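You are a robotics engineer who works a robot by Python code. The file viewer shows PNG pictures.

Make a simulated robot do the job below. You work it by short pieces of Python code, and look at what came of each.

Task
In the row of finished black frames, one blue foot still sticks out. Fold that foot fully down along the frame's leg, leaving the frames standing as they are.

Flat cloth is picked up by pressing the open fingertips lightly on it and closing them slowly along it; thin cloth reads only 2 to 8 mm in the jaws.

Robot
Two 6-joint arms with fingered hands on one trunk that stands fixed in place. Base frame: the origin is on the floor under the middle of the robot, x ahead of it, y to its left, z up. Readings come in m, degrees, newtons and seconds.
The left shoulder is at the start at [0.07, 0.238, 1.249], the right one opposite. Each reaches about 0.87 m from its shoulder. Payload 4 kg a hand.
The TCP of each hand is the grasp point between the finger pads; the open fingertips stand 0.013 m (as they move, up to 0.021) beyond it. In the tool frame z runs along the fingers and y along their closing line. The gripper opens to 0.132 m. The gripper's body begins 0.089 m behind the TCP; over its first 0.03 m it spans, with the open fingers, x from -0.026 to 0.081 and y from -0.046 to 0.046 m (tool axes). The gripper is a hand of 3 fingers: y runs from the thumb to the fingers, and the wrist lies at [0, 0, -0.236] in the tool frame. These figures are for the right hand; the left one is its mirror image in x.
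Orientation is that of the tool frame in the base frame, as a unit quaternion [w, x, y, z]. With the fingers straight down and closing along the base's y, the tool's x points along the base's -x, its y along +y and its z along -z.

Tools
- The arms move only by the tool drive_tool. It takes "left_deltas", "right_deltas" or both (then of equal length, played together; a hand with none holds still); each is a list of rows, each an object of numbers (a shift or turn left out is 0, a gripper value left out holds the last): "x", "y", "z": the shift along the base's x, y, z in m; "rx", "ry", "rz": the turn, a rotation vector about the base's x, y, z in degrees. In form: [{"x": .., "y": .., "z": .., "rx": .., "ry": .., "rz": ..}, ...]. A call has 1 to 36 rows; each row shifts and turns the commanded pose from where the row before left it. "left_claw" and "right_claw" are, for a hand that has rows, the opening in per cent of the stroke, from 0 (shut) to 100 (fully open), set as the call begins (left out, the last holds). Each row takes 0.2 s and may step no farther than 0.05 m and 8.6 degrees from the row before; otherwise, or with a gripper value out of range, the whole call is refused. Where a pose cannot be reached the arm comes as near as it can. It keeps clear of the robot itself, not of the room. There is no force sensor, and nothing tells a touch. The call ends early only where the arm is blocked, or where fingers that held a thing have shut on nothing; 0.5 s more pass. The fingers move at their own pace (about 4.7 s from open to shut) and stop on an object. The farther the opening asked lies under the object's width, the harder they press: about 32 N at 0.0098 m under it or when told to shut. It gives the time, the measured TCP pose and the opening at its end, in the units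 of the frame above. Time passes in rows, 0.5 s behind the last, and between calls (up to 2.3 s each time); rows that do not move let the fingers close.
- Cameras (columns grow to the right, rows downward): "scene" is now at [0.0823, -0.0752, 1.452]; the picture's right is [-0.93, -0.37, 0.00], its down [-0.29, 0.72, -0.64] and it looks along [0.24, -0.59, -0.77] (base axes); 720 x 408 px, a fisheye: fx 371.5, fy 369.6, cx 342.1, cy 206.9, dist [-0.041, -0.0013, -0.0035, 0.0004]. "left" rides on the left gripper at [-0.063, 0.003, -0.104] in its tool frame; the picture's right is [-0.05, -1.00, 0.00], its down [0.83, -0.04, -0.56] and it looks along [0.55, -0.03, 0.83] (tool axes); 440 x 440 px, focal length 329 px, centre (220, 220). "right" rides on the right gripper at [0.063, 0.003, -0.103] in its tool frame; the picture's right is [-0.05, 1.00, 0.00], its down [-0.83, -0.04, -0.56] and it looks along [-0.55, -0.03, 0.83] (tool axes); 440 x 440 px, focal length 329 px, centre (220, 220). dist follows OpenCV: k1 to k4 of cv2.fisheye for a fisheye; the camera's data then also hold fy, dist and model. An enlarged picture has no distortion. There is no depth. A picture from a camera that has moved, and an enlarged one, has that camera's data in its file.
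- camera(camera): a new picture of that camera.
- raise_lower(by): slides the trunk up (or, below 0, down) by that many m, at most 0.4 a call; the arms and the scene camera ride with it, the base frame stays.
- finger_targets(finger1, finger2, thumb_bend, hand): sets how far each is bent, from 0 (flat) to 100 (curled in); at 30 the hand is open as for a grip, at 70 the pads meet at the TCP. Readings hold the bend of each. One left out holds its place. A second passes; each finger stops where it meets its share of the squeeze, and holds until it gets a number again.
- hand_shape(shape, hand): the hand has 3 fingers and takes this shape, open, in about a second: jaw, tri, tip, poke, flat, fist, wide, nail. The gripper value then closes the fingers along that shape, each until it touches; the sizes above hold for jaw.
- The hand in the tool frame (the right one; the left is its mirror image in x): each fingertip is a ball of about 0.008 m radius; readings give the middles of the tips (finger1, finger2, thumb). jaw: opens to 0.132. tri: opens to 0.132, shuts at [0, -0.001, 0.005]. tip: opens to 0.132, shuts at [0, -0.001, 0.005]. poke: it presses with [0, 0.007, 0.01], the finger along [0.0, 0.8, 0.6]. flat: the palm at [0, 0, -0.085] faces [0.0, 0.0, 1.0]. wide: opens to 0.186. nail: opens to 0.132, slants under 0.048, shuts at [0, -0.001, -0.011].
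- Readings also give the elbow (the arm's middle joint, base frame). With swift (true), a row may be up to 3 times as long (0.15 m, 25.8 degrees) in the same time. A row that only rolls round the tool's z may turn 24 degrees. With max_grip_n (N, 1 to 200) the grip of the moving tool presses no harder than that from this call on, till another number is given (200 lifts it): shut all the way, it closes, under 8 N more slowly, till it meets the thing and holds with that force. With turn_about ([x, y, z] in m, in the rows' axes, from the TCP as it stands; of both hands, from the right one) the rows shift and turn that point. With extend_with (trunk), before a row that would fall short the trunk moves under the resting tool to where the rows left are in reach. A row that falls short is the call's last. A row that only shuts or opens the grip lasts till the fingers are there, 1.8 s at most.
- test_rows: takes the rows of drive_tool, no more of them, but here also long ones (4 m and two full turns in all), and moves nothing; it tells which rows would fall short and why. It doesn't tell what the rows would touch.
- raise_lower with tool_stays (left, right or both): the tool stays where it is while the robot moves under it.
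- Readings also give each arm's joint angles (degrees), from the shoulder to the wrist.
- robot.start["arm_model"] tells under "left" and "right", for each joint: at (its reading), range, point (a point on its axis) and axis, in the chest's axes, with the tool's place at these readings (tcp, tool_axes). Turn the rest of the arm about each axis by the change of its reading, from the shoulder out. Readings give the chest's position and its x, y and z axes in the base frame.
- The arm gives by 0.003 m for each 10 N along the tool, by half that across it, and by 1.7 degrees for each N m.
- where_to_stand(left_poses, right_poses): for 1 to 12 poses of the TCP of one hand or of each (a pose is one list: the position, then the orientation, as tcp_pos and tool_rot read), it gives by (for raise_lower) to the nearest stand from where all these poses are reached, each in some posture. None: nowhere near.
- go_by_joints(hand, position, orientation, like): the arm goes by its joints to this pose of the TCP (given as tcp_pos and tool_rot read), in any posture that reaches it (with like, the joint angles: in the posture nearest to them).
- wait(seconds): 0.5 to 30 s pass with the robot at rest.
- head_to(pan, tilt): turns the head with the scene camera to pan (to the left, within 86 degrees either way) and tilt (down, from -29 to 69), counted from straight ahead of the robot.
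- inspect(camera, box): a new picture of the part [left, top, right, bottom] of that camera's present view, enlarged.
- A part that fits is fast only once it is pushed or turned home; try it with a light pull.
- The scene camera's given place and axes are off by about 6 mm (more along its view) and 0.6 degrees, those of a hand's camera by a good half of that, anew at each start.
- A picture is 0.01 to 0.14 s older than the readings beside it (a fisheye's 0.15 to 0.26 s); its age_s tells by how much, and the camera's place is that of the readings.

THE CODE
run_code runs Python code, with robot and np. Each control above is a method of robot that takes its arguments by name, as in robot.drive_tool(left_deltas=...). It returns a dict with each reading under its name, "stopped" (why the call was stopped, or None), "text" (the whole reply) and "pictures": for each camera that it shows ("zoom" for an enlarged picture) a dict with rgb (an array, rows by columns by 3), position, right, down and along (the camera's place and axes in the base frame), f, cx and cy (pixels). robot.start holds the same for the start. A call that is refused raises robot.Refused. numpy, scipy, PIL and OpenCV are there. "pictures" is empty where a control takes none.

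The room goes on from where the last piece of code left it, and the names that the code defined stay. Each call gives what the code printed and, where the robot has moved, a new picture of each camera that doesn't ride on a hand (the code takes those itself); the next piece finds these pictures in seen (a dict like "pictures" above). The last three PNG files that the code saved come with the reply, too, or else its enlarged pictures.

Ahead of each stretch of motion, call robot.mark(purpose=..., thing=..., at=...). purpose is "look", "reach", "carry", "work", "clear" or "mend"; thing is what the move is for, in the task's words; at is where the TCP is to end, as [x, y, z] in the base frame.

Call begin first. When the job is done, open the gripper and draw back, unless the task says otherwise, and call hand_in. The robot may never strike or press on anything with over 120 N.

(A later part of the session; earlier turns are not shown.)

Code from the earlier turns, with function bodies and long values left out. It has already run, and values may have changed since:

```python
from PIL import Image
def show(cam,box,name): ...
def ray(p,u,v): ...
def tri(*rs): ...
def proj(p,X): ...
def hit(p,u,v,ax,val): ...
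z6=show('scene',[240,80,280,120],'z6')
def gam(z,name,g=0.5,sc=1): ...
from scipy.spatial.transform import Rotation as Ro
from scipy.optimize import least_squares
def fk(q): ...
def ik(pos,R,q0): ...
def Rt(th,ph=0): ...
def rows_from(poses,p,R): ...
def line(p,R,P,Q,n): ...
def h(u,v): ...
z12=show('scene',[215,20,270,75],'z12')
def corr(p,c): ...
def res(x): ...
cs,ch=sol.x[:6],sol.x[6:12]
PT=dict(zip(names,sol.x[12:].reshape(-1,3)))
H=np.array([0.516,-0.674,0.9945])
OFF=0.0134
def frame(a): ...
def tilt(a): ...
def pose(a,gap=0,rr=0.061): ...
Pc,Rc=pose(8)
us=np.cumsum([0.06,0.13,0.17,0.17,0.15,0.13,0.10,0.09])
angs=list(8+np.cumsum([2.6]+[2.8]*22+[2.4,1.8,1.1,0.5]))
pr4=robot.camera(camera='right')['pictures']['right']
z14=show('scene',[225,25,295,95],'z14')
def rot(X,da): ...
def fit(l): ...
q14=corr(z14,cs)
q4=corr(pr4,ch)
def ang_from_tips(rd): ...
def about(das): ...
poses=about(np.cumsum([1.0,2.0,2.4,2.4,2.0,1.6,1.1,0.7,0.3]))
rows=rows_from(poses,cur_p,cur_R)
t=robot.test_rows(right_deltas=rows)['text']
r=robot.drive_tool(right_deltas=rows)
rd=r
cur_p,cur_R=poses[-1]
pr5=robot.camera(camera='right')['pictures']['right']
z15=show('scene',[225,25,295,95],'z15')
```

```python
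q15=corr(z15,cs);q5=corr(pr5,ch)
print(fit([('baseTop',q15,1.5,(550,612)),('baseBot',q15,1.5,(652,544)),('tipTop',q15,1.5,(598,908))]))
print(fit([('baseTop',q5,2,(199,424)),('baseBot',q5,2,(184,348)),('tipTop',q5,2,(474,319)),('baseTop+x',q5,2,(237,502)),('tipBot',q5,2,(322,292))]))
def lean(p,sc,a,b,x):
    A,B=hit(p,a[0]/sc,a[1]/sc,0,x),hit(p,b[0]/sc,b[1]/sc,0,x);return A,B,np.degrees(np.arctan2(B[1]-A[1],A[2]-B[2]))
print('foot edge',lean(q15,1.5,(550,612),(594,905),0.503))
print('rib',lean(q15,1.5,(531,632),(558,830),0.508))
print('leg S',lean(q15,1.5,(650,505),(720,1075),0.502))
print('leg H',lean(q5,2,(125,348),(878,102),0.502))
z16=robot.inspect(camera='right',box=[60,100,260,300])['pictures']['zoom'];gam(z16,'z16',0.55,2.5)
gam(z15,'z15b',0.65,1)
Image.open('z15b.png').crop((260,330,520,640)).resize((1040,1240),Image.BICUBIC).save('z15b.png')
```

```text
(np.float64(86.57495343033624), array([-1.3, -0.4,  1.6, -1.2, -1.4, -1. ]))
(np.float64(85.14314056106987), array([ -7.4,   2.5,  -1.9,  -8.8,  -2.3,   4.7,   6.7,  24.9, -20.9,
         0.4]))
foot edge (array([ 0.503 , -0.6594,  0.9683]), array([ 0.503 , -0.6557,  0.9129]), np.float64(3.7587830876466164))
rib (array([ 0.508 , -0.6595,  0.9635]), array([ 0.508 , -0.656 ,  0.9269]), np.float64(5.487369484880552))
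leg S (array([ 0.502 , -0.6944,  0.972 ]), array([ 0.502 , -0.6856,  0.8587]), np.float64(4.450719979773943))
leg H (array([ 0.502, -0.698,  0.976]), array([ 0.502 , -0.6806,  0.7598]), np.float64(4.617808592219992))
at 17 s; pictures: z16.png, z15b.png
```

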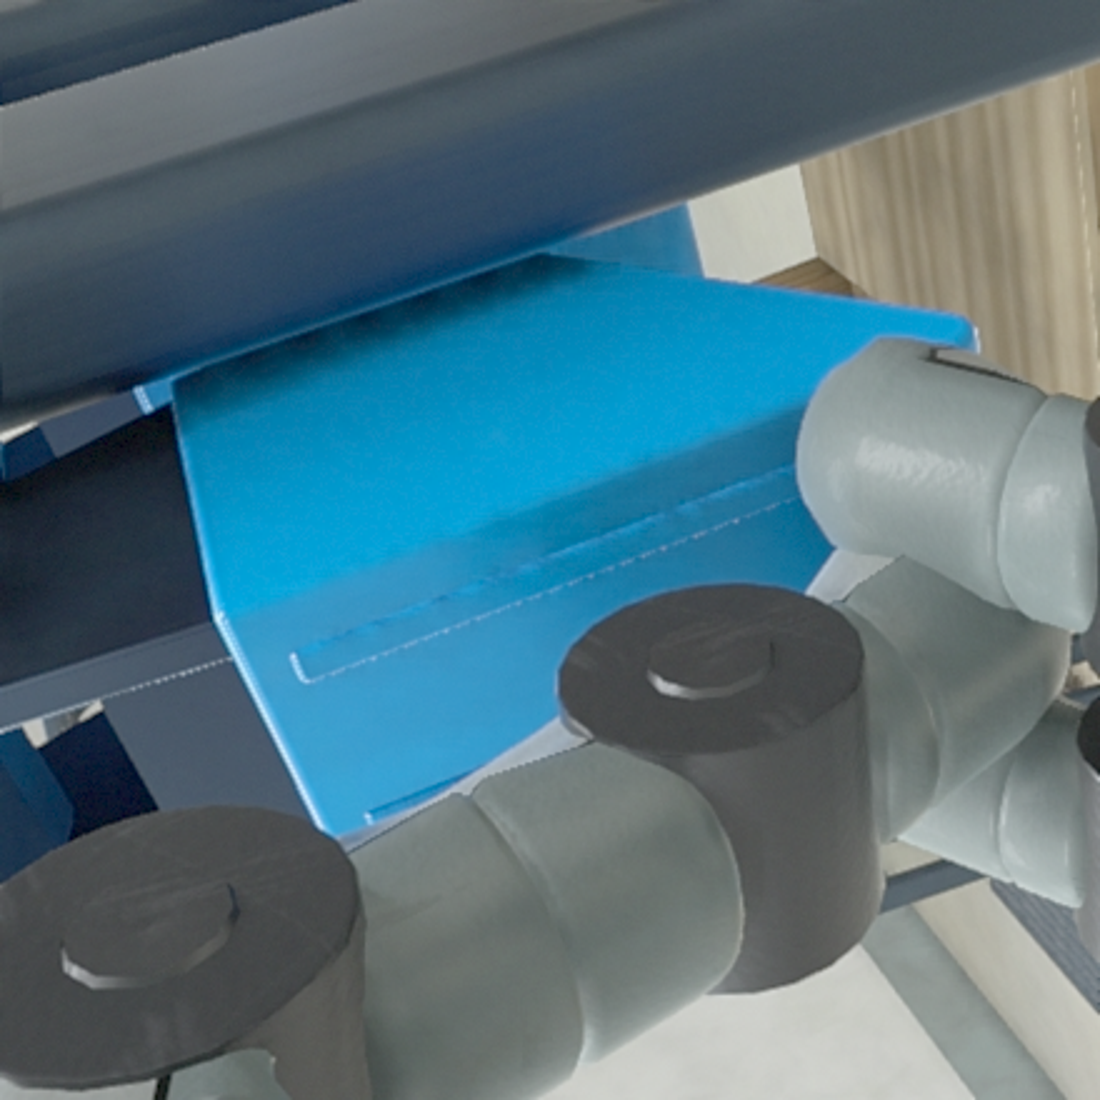

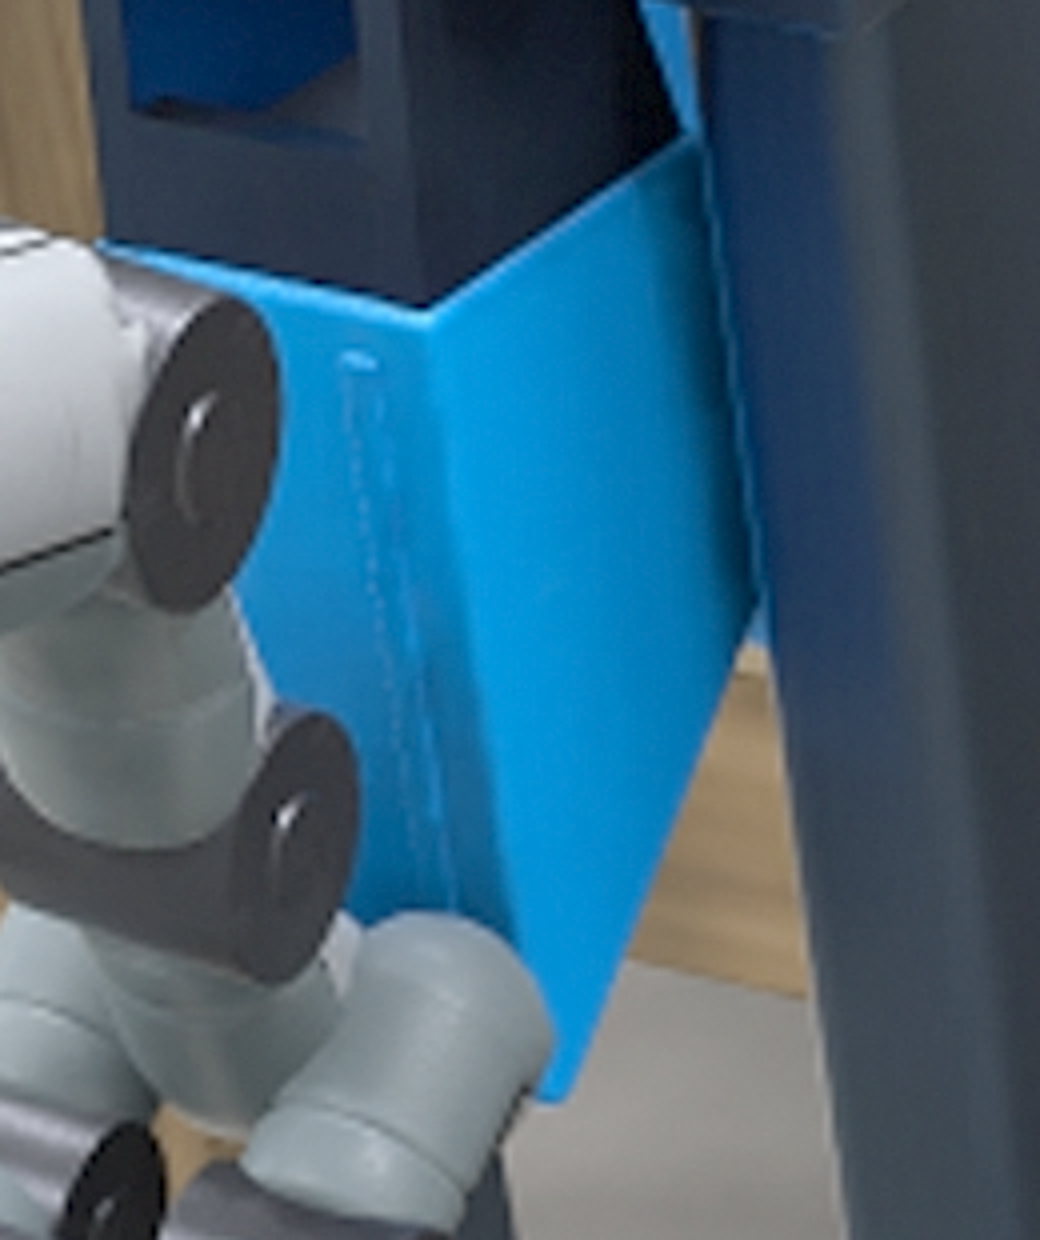

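```python
from scipy.ndimage import gaussian_filter1d, map_coordinates
def edge(p,a,b,sc,chan,w=4):
    im=p['rgb'].astype(float)@np.array(chan,float);a=np.array(a)/sc;b=np.array(b)/sc
    d=(b-a)/np.linalg.norm(b-a);n=np.array([-d[1],d[0]]);P=[]
    ts=np.arange(-w,w,0.1)
    for u in np.linspace(0,1,50):
        c=a+(b-a)*u;xy=c[None]+ts[:,None]*n
        g=np.abs(gaussian_filter1d(map_coordinates(im,[xy[:,1]-.5,xy[:,0]-.5],order=3),6,order=1));P.append(ts[g.argmax()])
    P=np.array(P);U=np.linspace(0,1,50);m=np.ones(50,bool)
    for _ in range(3):
        k=np.polyfit(U[m],P[m],1);e=P-np.polyval(k,U);m=np.abs(e)<max(0.3,2*e[m].std())
    return a+n*np.polyval(k,0),b+n*np.polyval(k,1),e[m].std()
def L(nm,p,c,a,b,sc,chan,x,w=4):
    A,B,e=edge(p,a,b,sc,chan,w);print(nm,lean(corr(p,c),1,A,B,x),round(e,2))
L('foot2 z12',z12,cs,(819,700),(850,895),1.5,[-1,0,1],0.529)
L('leg z12',z12,cs,(870,700),(918,1070),1.5,[0,1,1],0.502,6)
L('foot2 z6',z6,cs,(640,548),(660,685),1.5,[-1,0,1],0.529)
L('leg z6',z6,cs,(688,560),(754,1070),1.5,[0,1,1],0.502,6)
L('foot1 front edge',z15,cs,(553,630),(580,825),1.5,[0,1,1],0.503)
L('leg z15',z15,cs,(680,745),(720,1070),1.5,[1,1,1],0.502)
L('foot1 back edge H',z16,ch,(215,368),(520,262),2.5,[0,1,1],0.503,2.5)
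L('leg H',z16,ch,(150,382),(1090,52),2.5,[0,1,1],0.502,3)
```

```text
foot2 z12 (array([ 0.529 , -0.7153,  0.9547]), array([ 0.529 , -0.7136,  0.9163]), np.float64(2.603238029473886)) 0.16
leg z12 (array([ 0.502 , -0.6925,  0.9701]), array([ 0.502 , -0.688 ,  0.8986]), np.float64(3.604607022414516)) 0.31
foot2 z6 (array([ 0.529 , -0.7151,  0.9501]), array([ 0.529 , -0.7136,  0.9164]), np.float64(2.578976102718174)) 0.17
leg z6 (array([ 0.502 , -0.6926,  0.9676]), array([ 0.502 , -0.6838,  0.8387]), np.float64(3.883037598298619)) 0.37
foot1 front edge (array([ 0.503 , -0.6585,  0.9653]), array([ 0.503 , -0.6561,  0.929 ]), np.float64(3.7629268597569374)) 0.54
leg z15 (array([ 0.502 , -0.6911,  0.9271]), array([ 0.502 , -0.6868,  0.8592]), np.float64(3.6358990677329146)) 0.36
foot1 back edge H (array([ 0.503 , -0.6949,  0.9606]), array([ 0.503 , -0.6934,  0.9343]), np.float64(3.2766186451289823)) 0.08
leg H (array([ 0.502 , -0.6927,  0.9657]), array([ 0.502 , -0.6898,  0.8789]), np.float64(1.9509707338746767)) 0.18
at 17 s; pictures: none, as the robot has not moved
```

```python
P2=np.array([0.495,-0.52,0.975]);R2=Rt(35,10)
n=20;w=Ro.from_matrix(R2@cur_R.T).as_rotvec()
v=np.array([0.5,0.9]+[1.0]*12+[0.9,0.75,0.6,0.45,0.3,0.15]);us=np.cumsum(v)/v.sum()
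poses=[(cur_p+(P2-cur_p)*np.array([u**1.4,u,u**1.4]),Ro.from_rotvec(w*u).as_matrix()@cur_R) for u in us]
q=np.array(rd['right_joint angles'])
for P,R in poses[3::4]: q,e=ik(P,R,q);print(P,q.round(0))
rows=rows_from(poses,cur_p,cur_R)
t=robot.test_rows(right_deltas=rows)['text'];print(t)
assert t.startswith('every row')
robot.mark(purpose='clear',thing='folded blue foot',at=P2.tolist())
r=robot.drive_tool(right_deltas=rows,right_claw=100);rd=r;cur_p,cur_R=poses[-1]
print({k:v for k,v in r.items() if k.startswith('right') or k=='stopped'})
pr6=robot.camera(camera='right')['pictures']['right']; gam(pr6,'r6',0.6,2)
z17=show('scene',[225,25,295,95],'z17');gam(z17,'z17',0.65,1.5)
```

```text
[ 0.5148 -0.6181  0.927 ] [-46. 144.   0.  97.  71. -65. -34.]
[ 0.51   -0.5883  0.9386] [-40. 144.   0. 101.  77. -63. -37.]
[ 0.504  -0.5584  0.9531] [-34. 144.  -0. 105.  83. -61. -41.]
[ 0.4978 -0.5312  0.9683] [-28. 144.   0. 107.  90. -59. -45.]
[ 0.495 -0.52   0.975] [-26. 144.  -0. 108.  93. -59. -47.]
every row is in reach
right fingertips at the last pose, as now bent (base frame): [[0.482, -0.522, 0.971], [0.506, -0.522, 0.975], [0.493, -0.52, 0.976]]
{'stopped': None, 'right_tcp_pos': [0.4931, -0.52, 0.9759], 'right_tool_rot': [0.084, 0.024, 0.951, -0.297], 'right_opening': 0.1313, 'right_shape': 'jaw', 'right_bend': [29.0, 30.0, 27.0], 'right_fingertips': [[0.012, 0.0744, 0.0052], [-0.0119, 0.0746, 0.005], [0.0002, -0.074, 0.0045]], 'right_joint angles': [-24.1, 142.7, 0.0, 109.6, 91.7, -59.9, -46.7], 'right_elbow': [0.2026, -0.4331, 1.352], "right joints allow a turn about the tool's z of": [220.0, -120.0]}
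z17 {'position': array([ 0.0828, -0.0747,  1.3323]), 'right': array([-0.9287, -0.3709,  0.0021]), 'down': array([-0.287 ,  0.715 , -0.6375]), 'along': array([ 0.235 , -0.5926, -0.7705]), 'f': 2685.9, 'cx': 1025.9, 'cy': 1546.1, 'age_s': 0.187} (720, 720, 3)
at 22 s; pictures: scene, r6.png, z17.png
```

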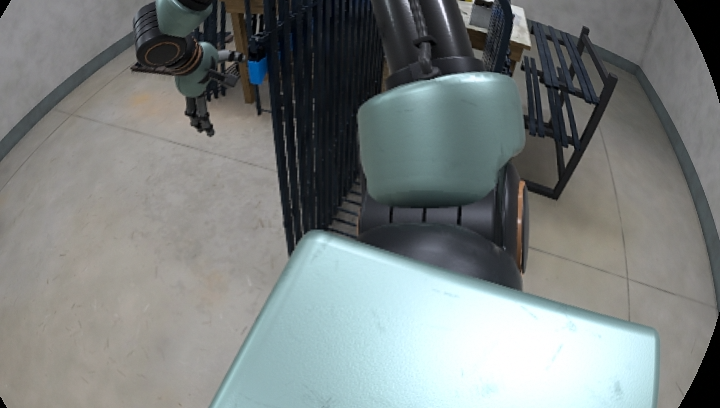

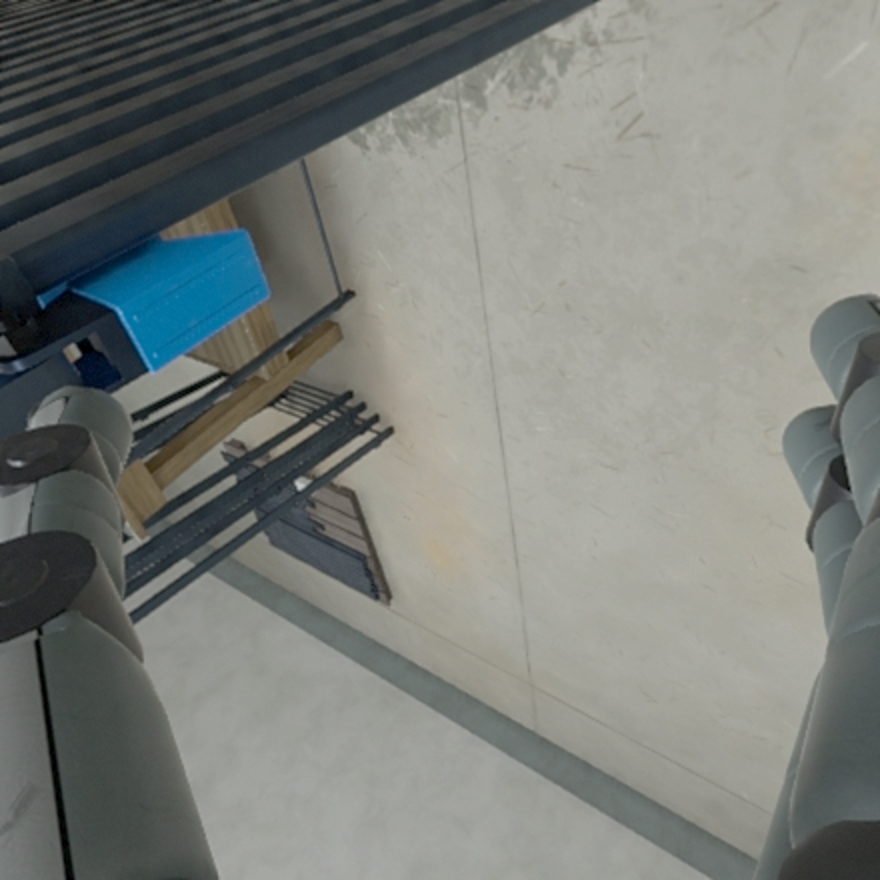

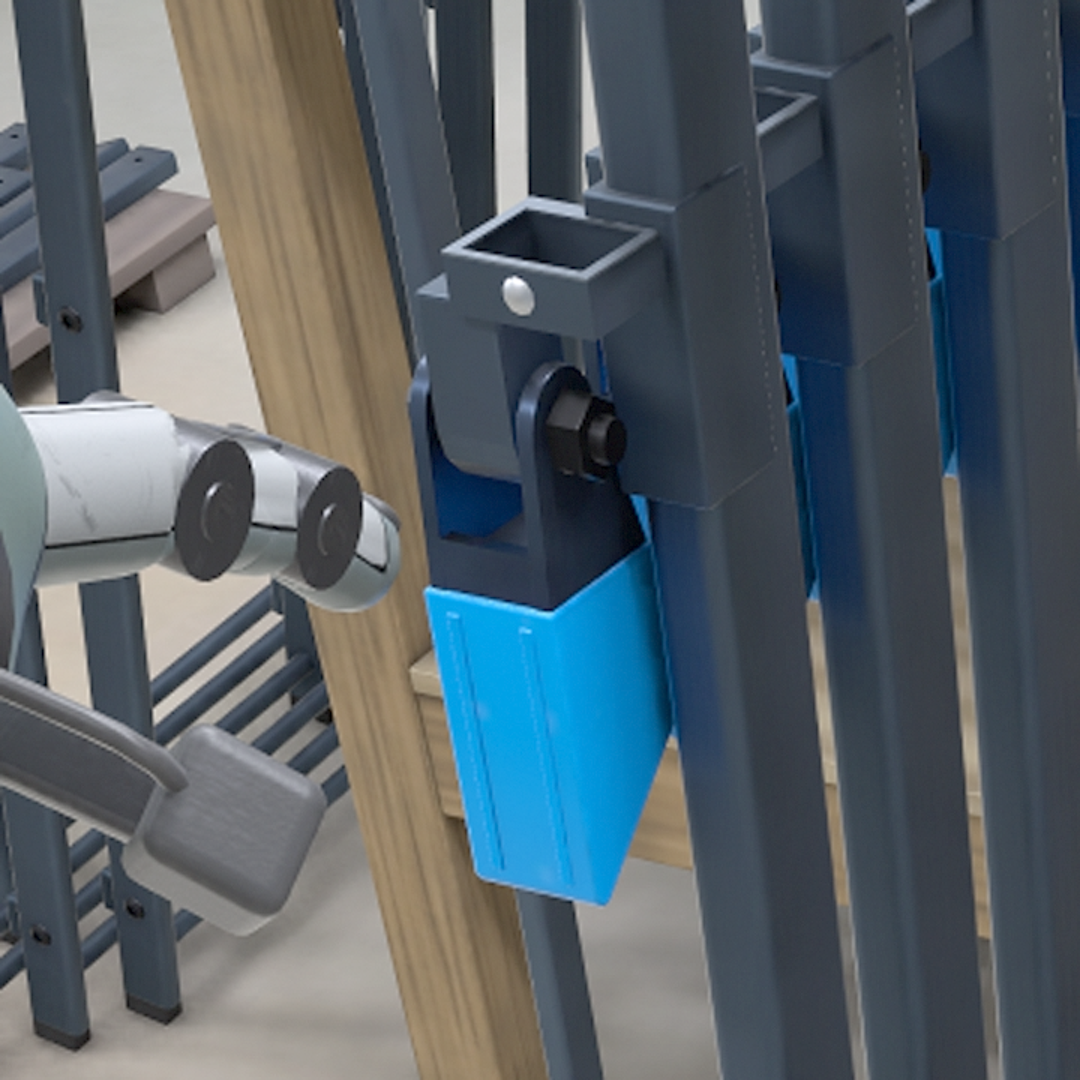

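```python
L('foot1 outer edge',z17,cs,(428,610),(473,860),1.5,[-1,0,1],0.529)
L('leg',z17,cs,(680,745),(720,1070),1.5,[1,1,1],0.502)
print('rivet before/after',hit(corr(z12,cs),738/1.5,479/1.5,0,0.5013),hit(corr(z17,cs),518/1.5,295/1.5,0,0.5013))
z18=show('scene',[180,0,420,240],'z18')
```

```text
foot1 outer edge (array([ 0.529 , -0.659 ,  0.9638]), array([ 0.529 , -0.6568,  0.9159]), np.float64(2.6808151398106115)) 0.13
leg (array([ 0.502 , -0.6909,  0.9273]), array([ 0.502 , -0.6865,  0.8594]), np.float64(3.6508825723221676)) 0.34
rivet before/after [ 0.5013 -0.6638  1.0212] [ 0.5013 -0.6651  1.0214]
z18 {'position': array([ 0.0828, -0.0747,  1.3323]), 'right': array([-0.9287, -0.3709,  0.0021]), 'down': array([-0.287 ,  0.715 , -0.6375]), 'along': array([ 0.235 , -0.5926, -0.7705]), 'f': 903.4, 'cx': 496.5, 'cy': 632.3, 'age_s': 0.187} (720, 720, 3)
at 22 s; pictures: z18.png
```

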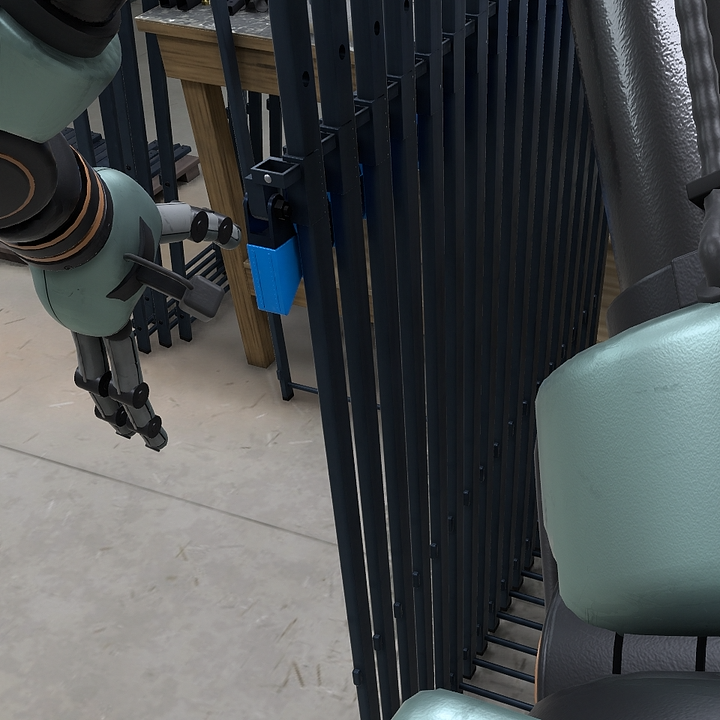

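Request:
hand_in()

```text
Handed in.
```

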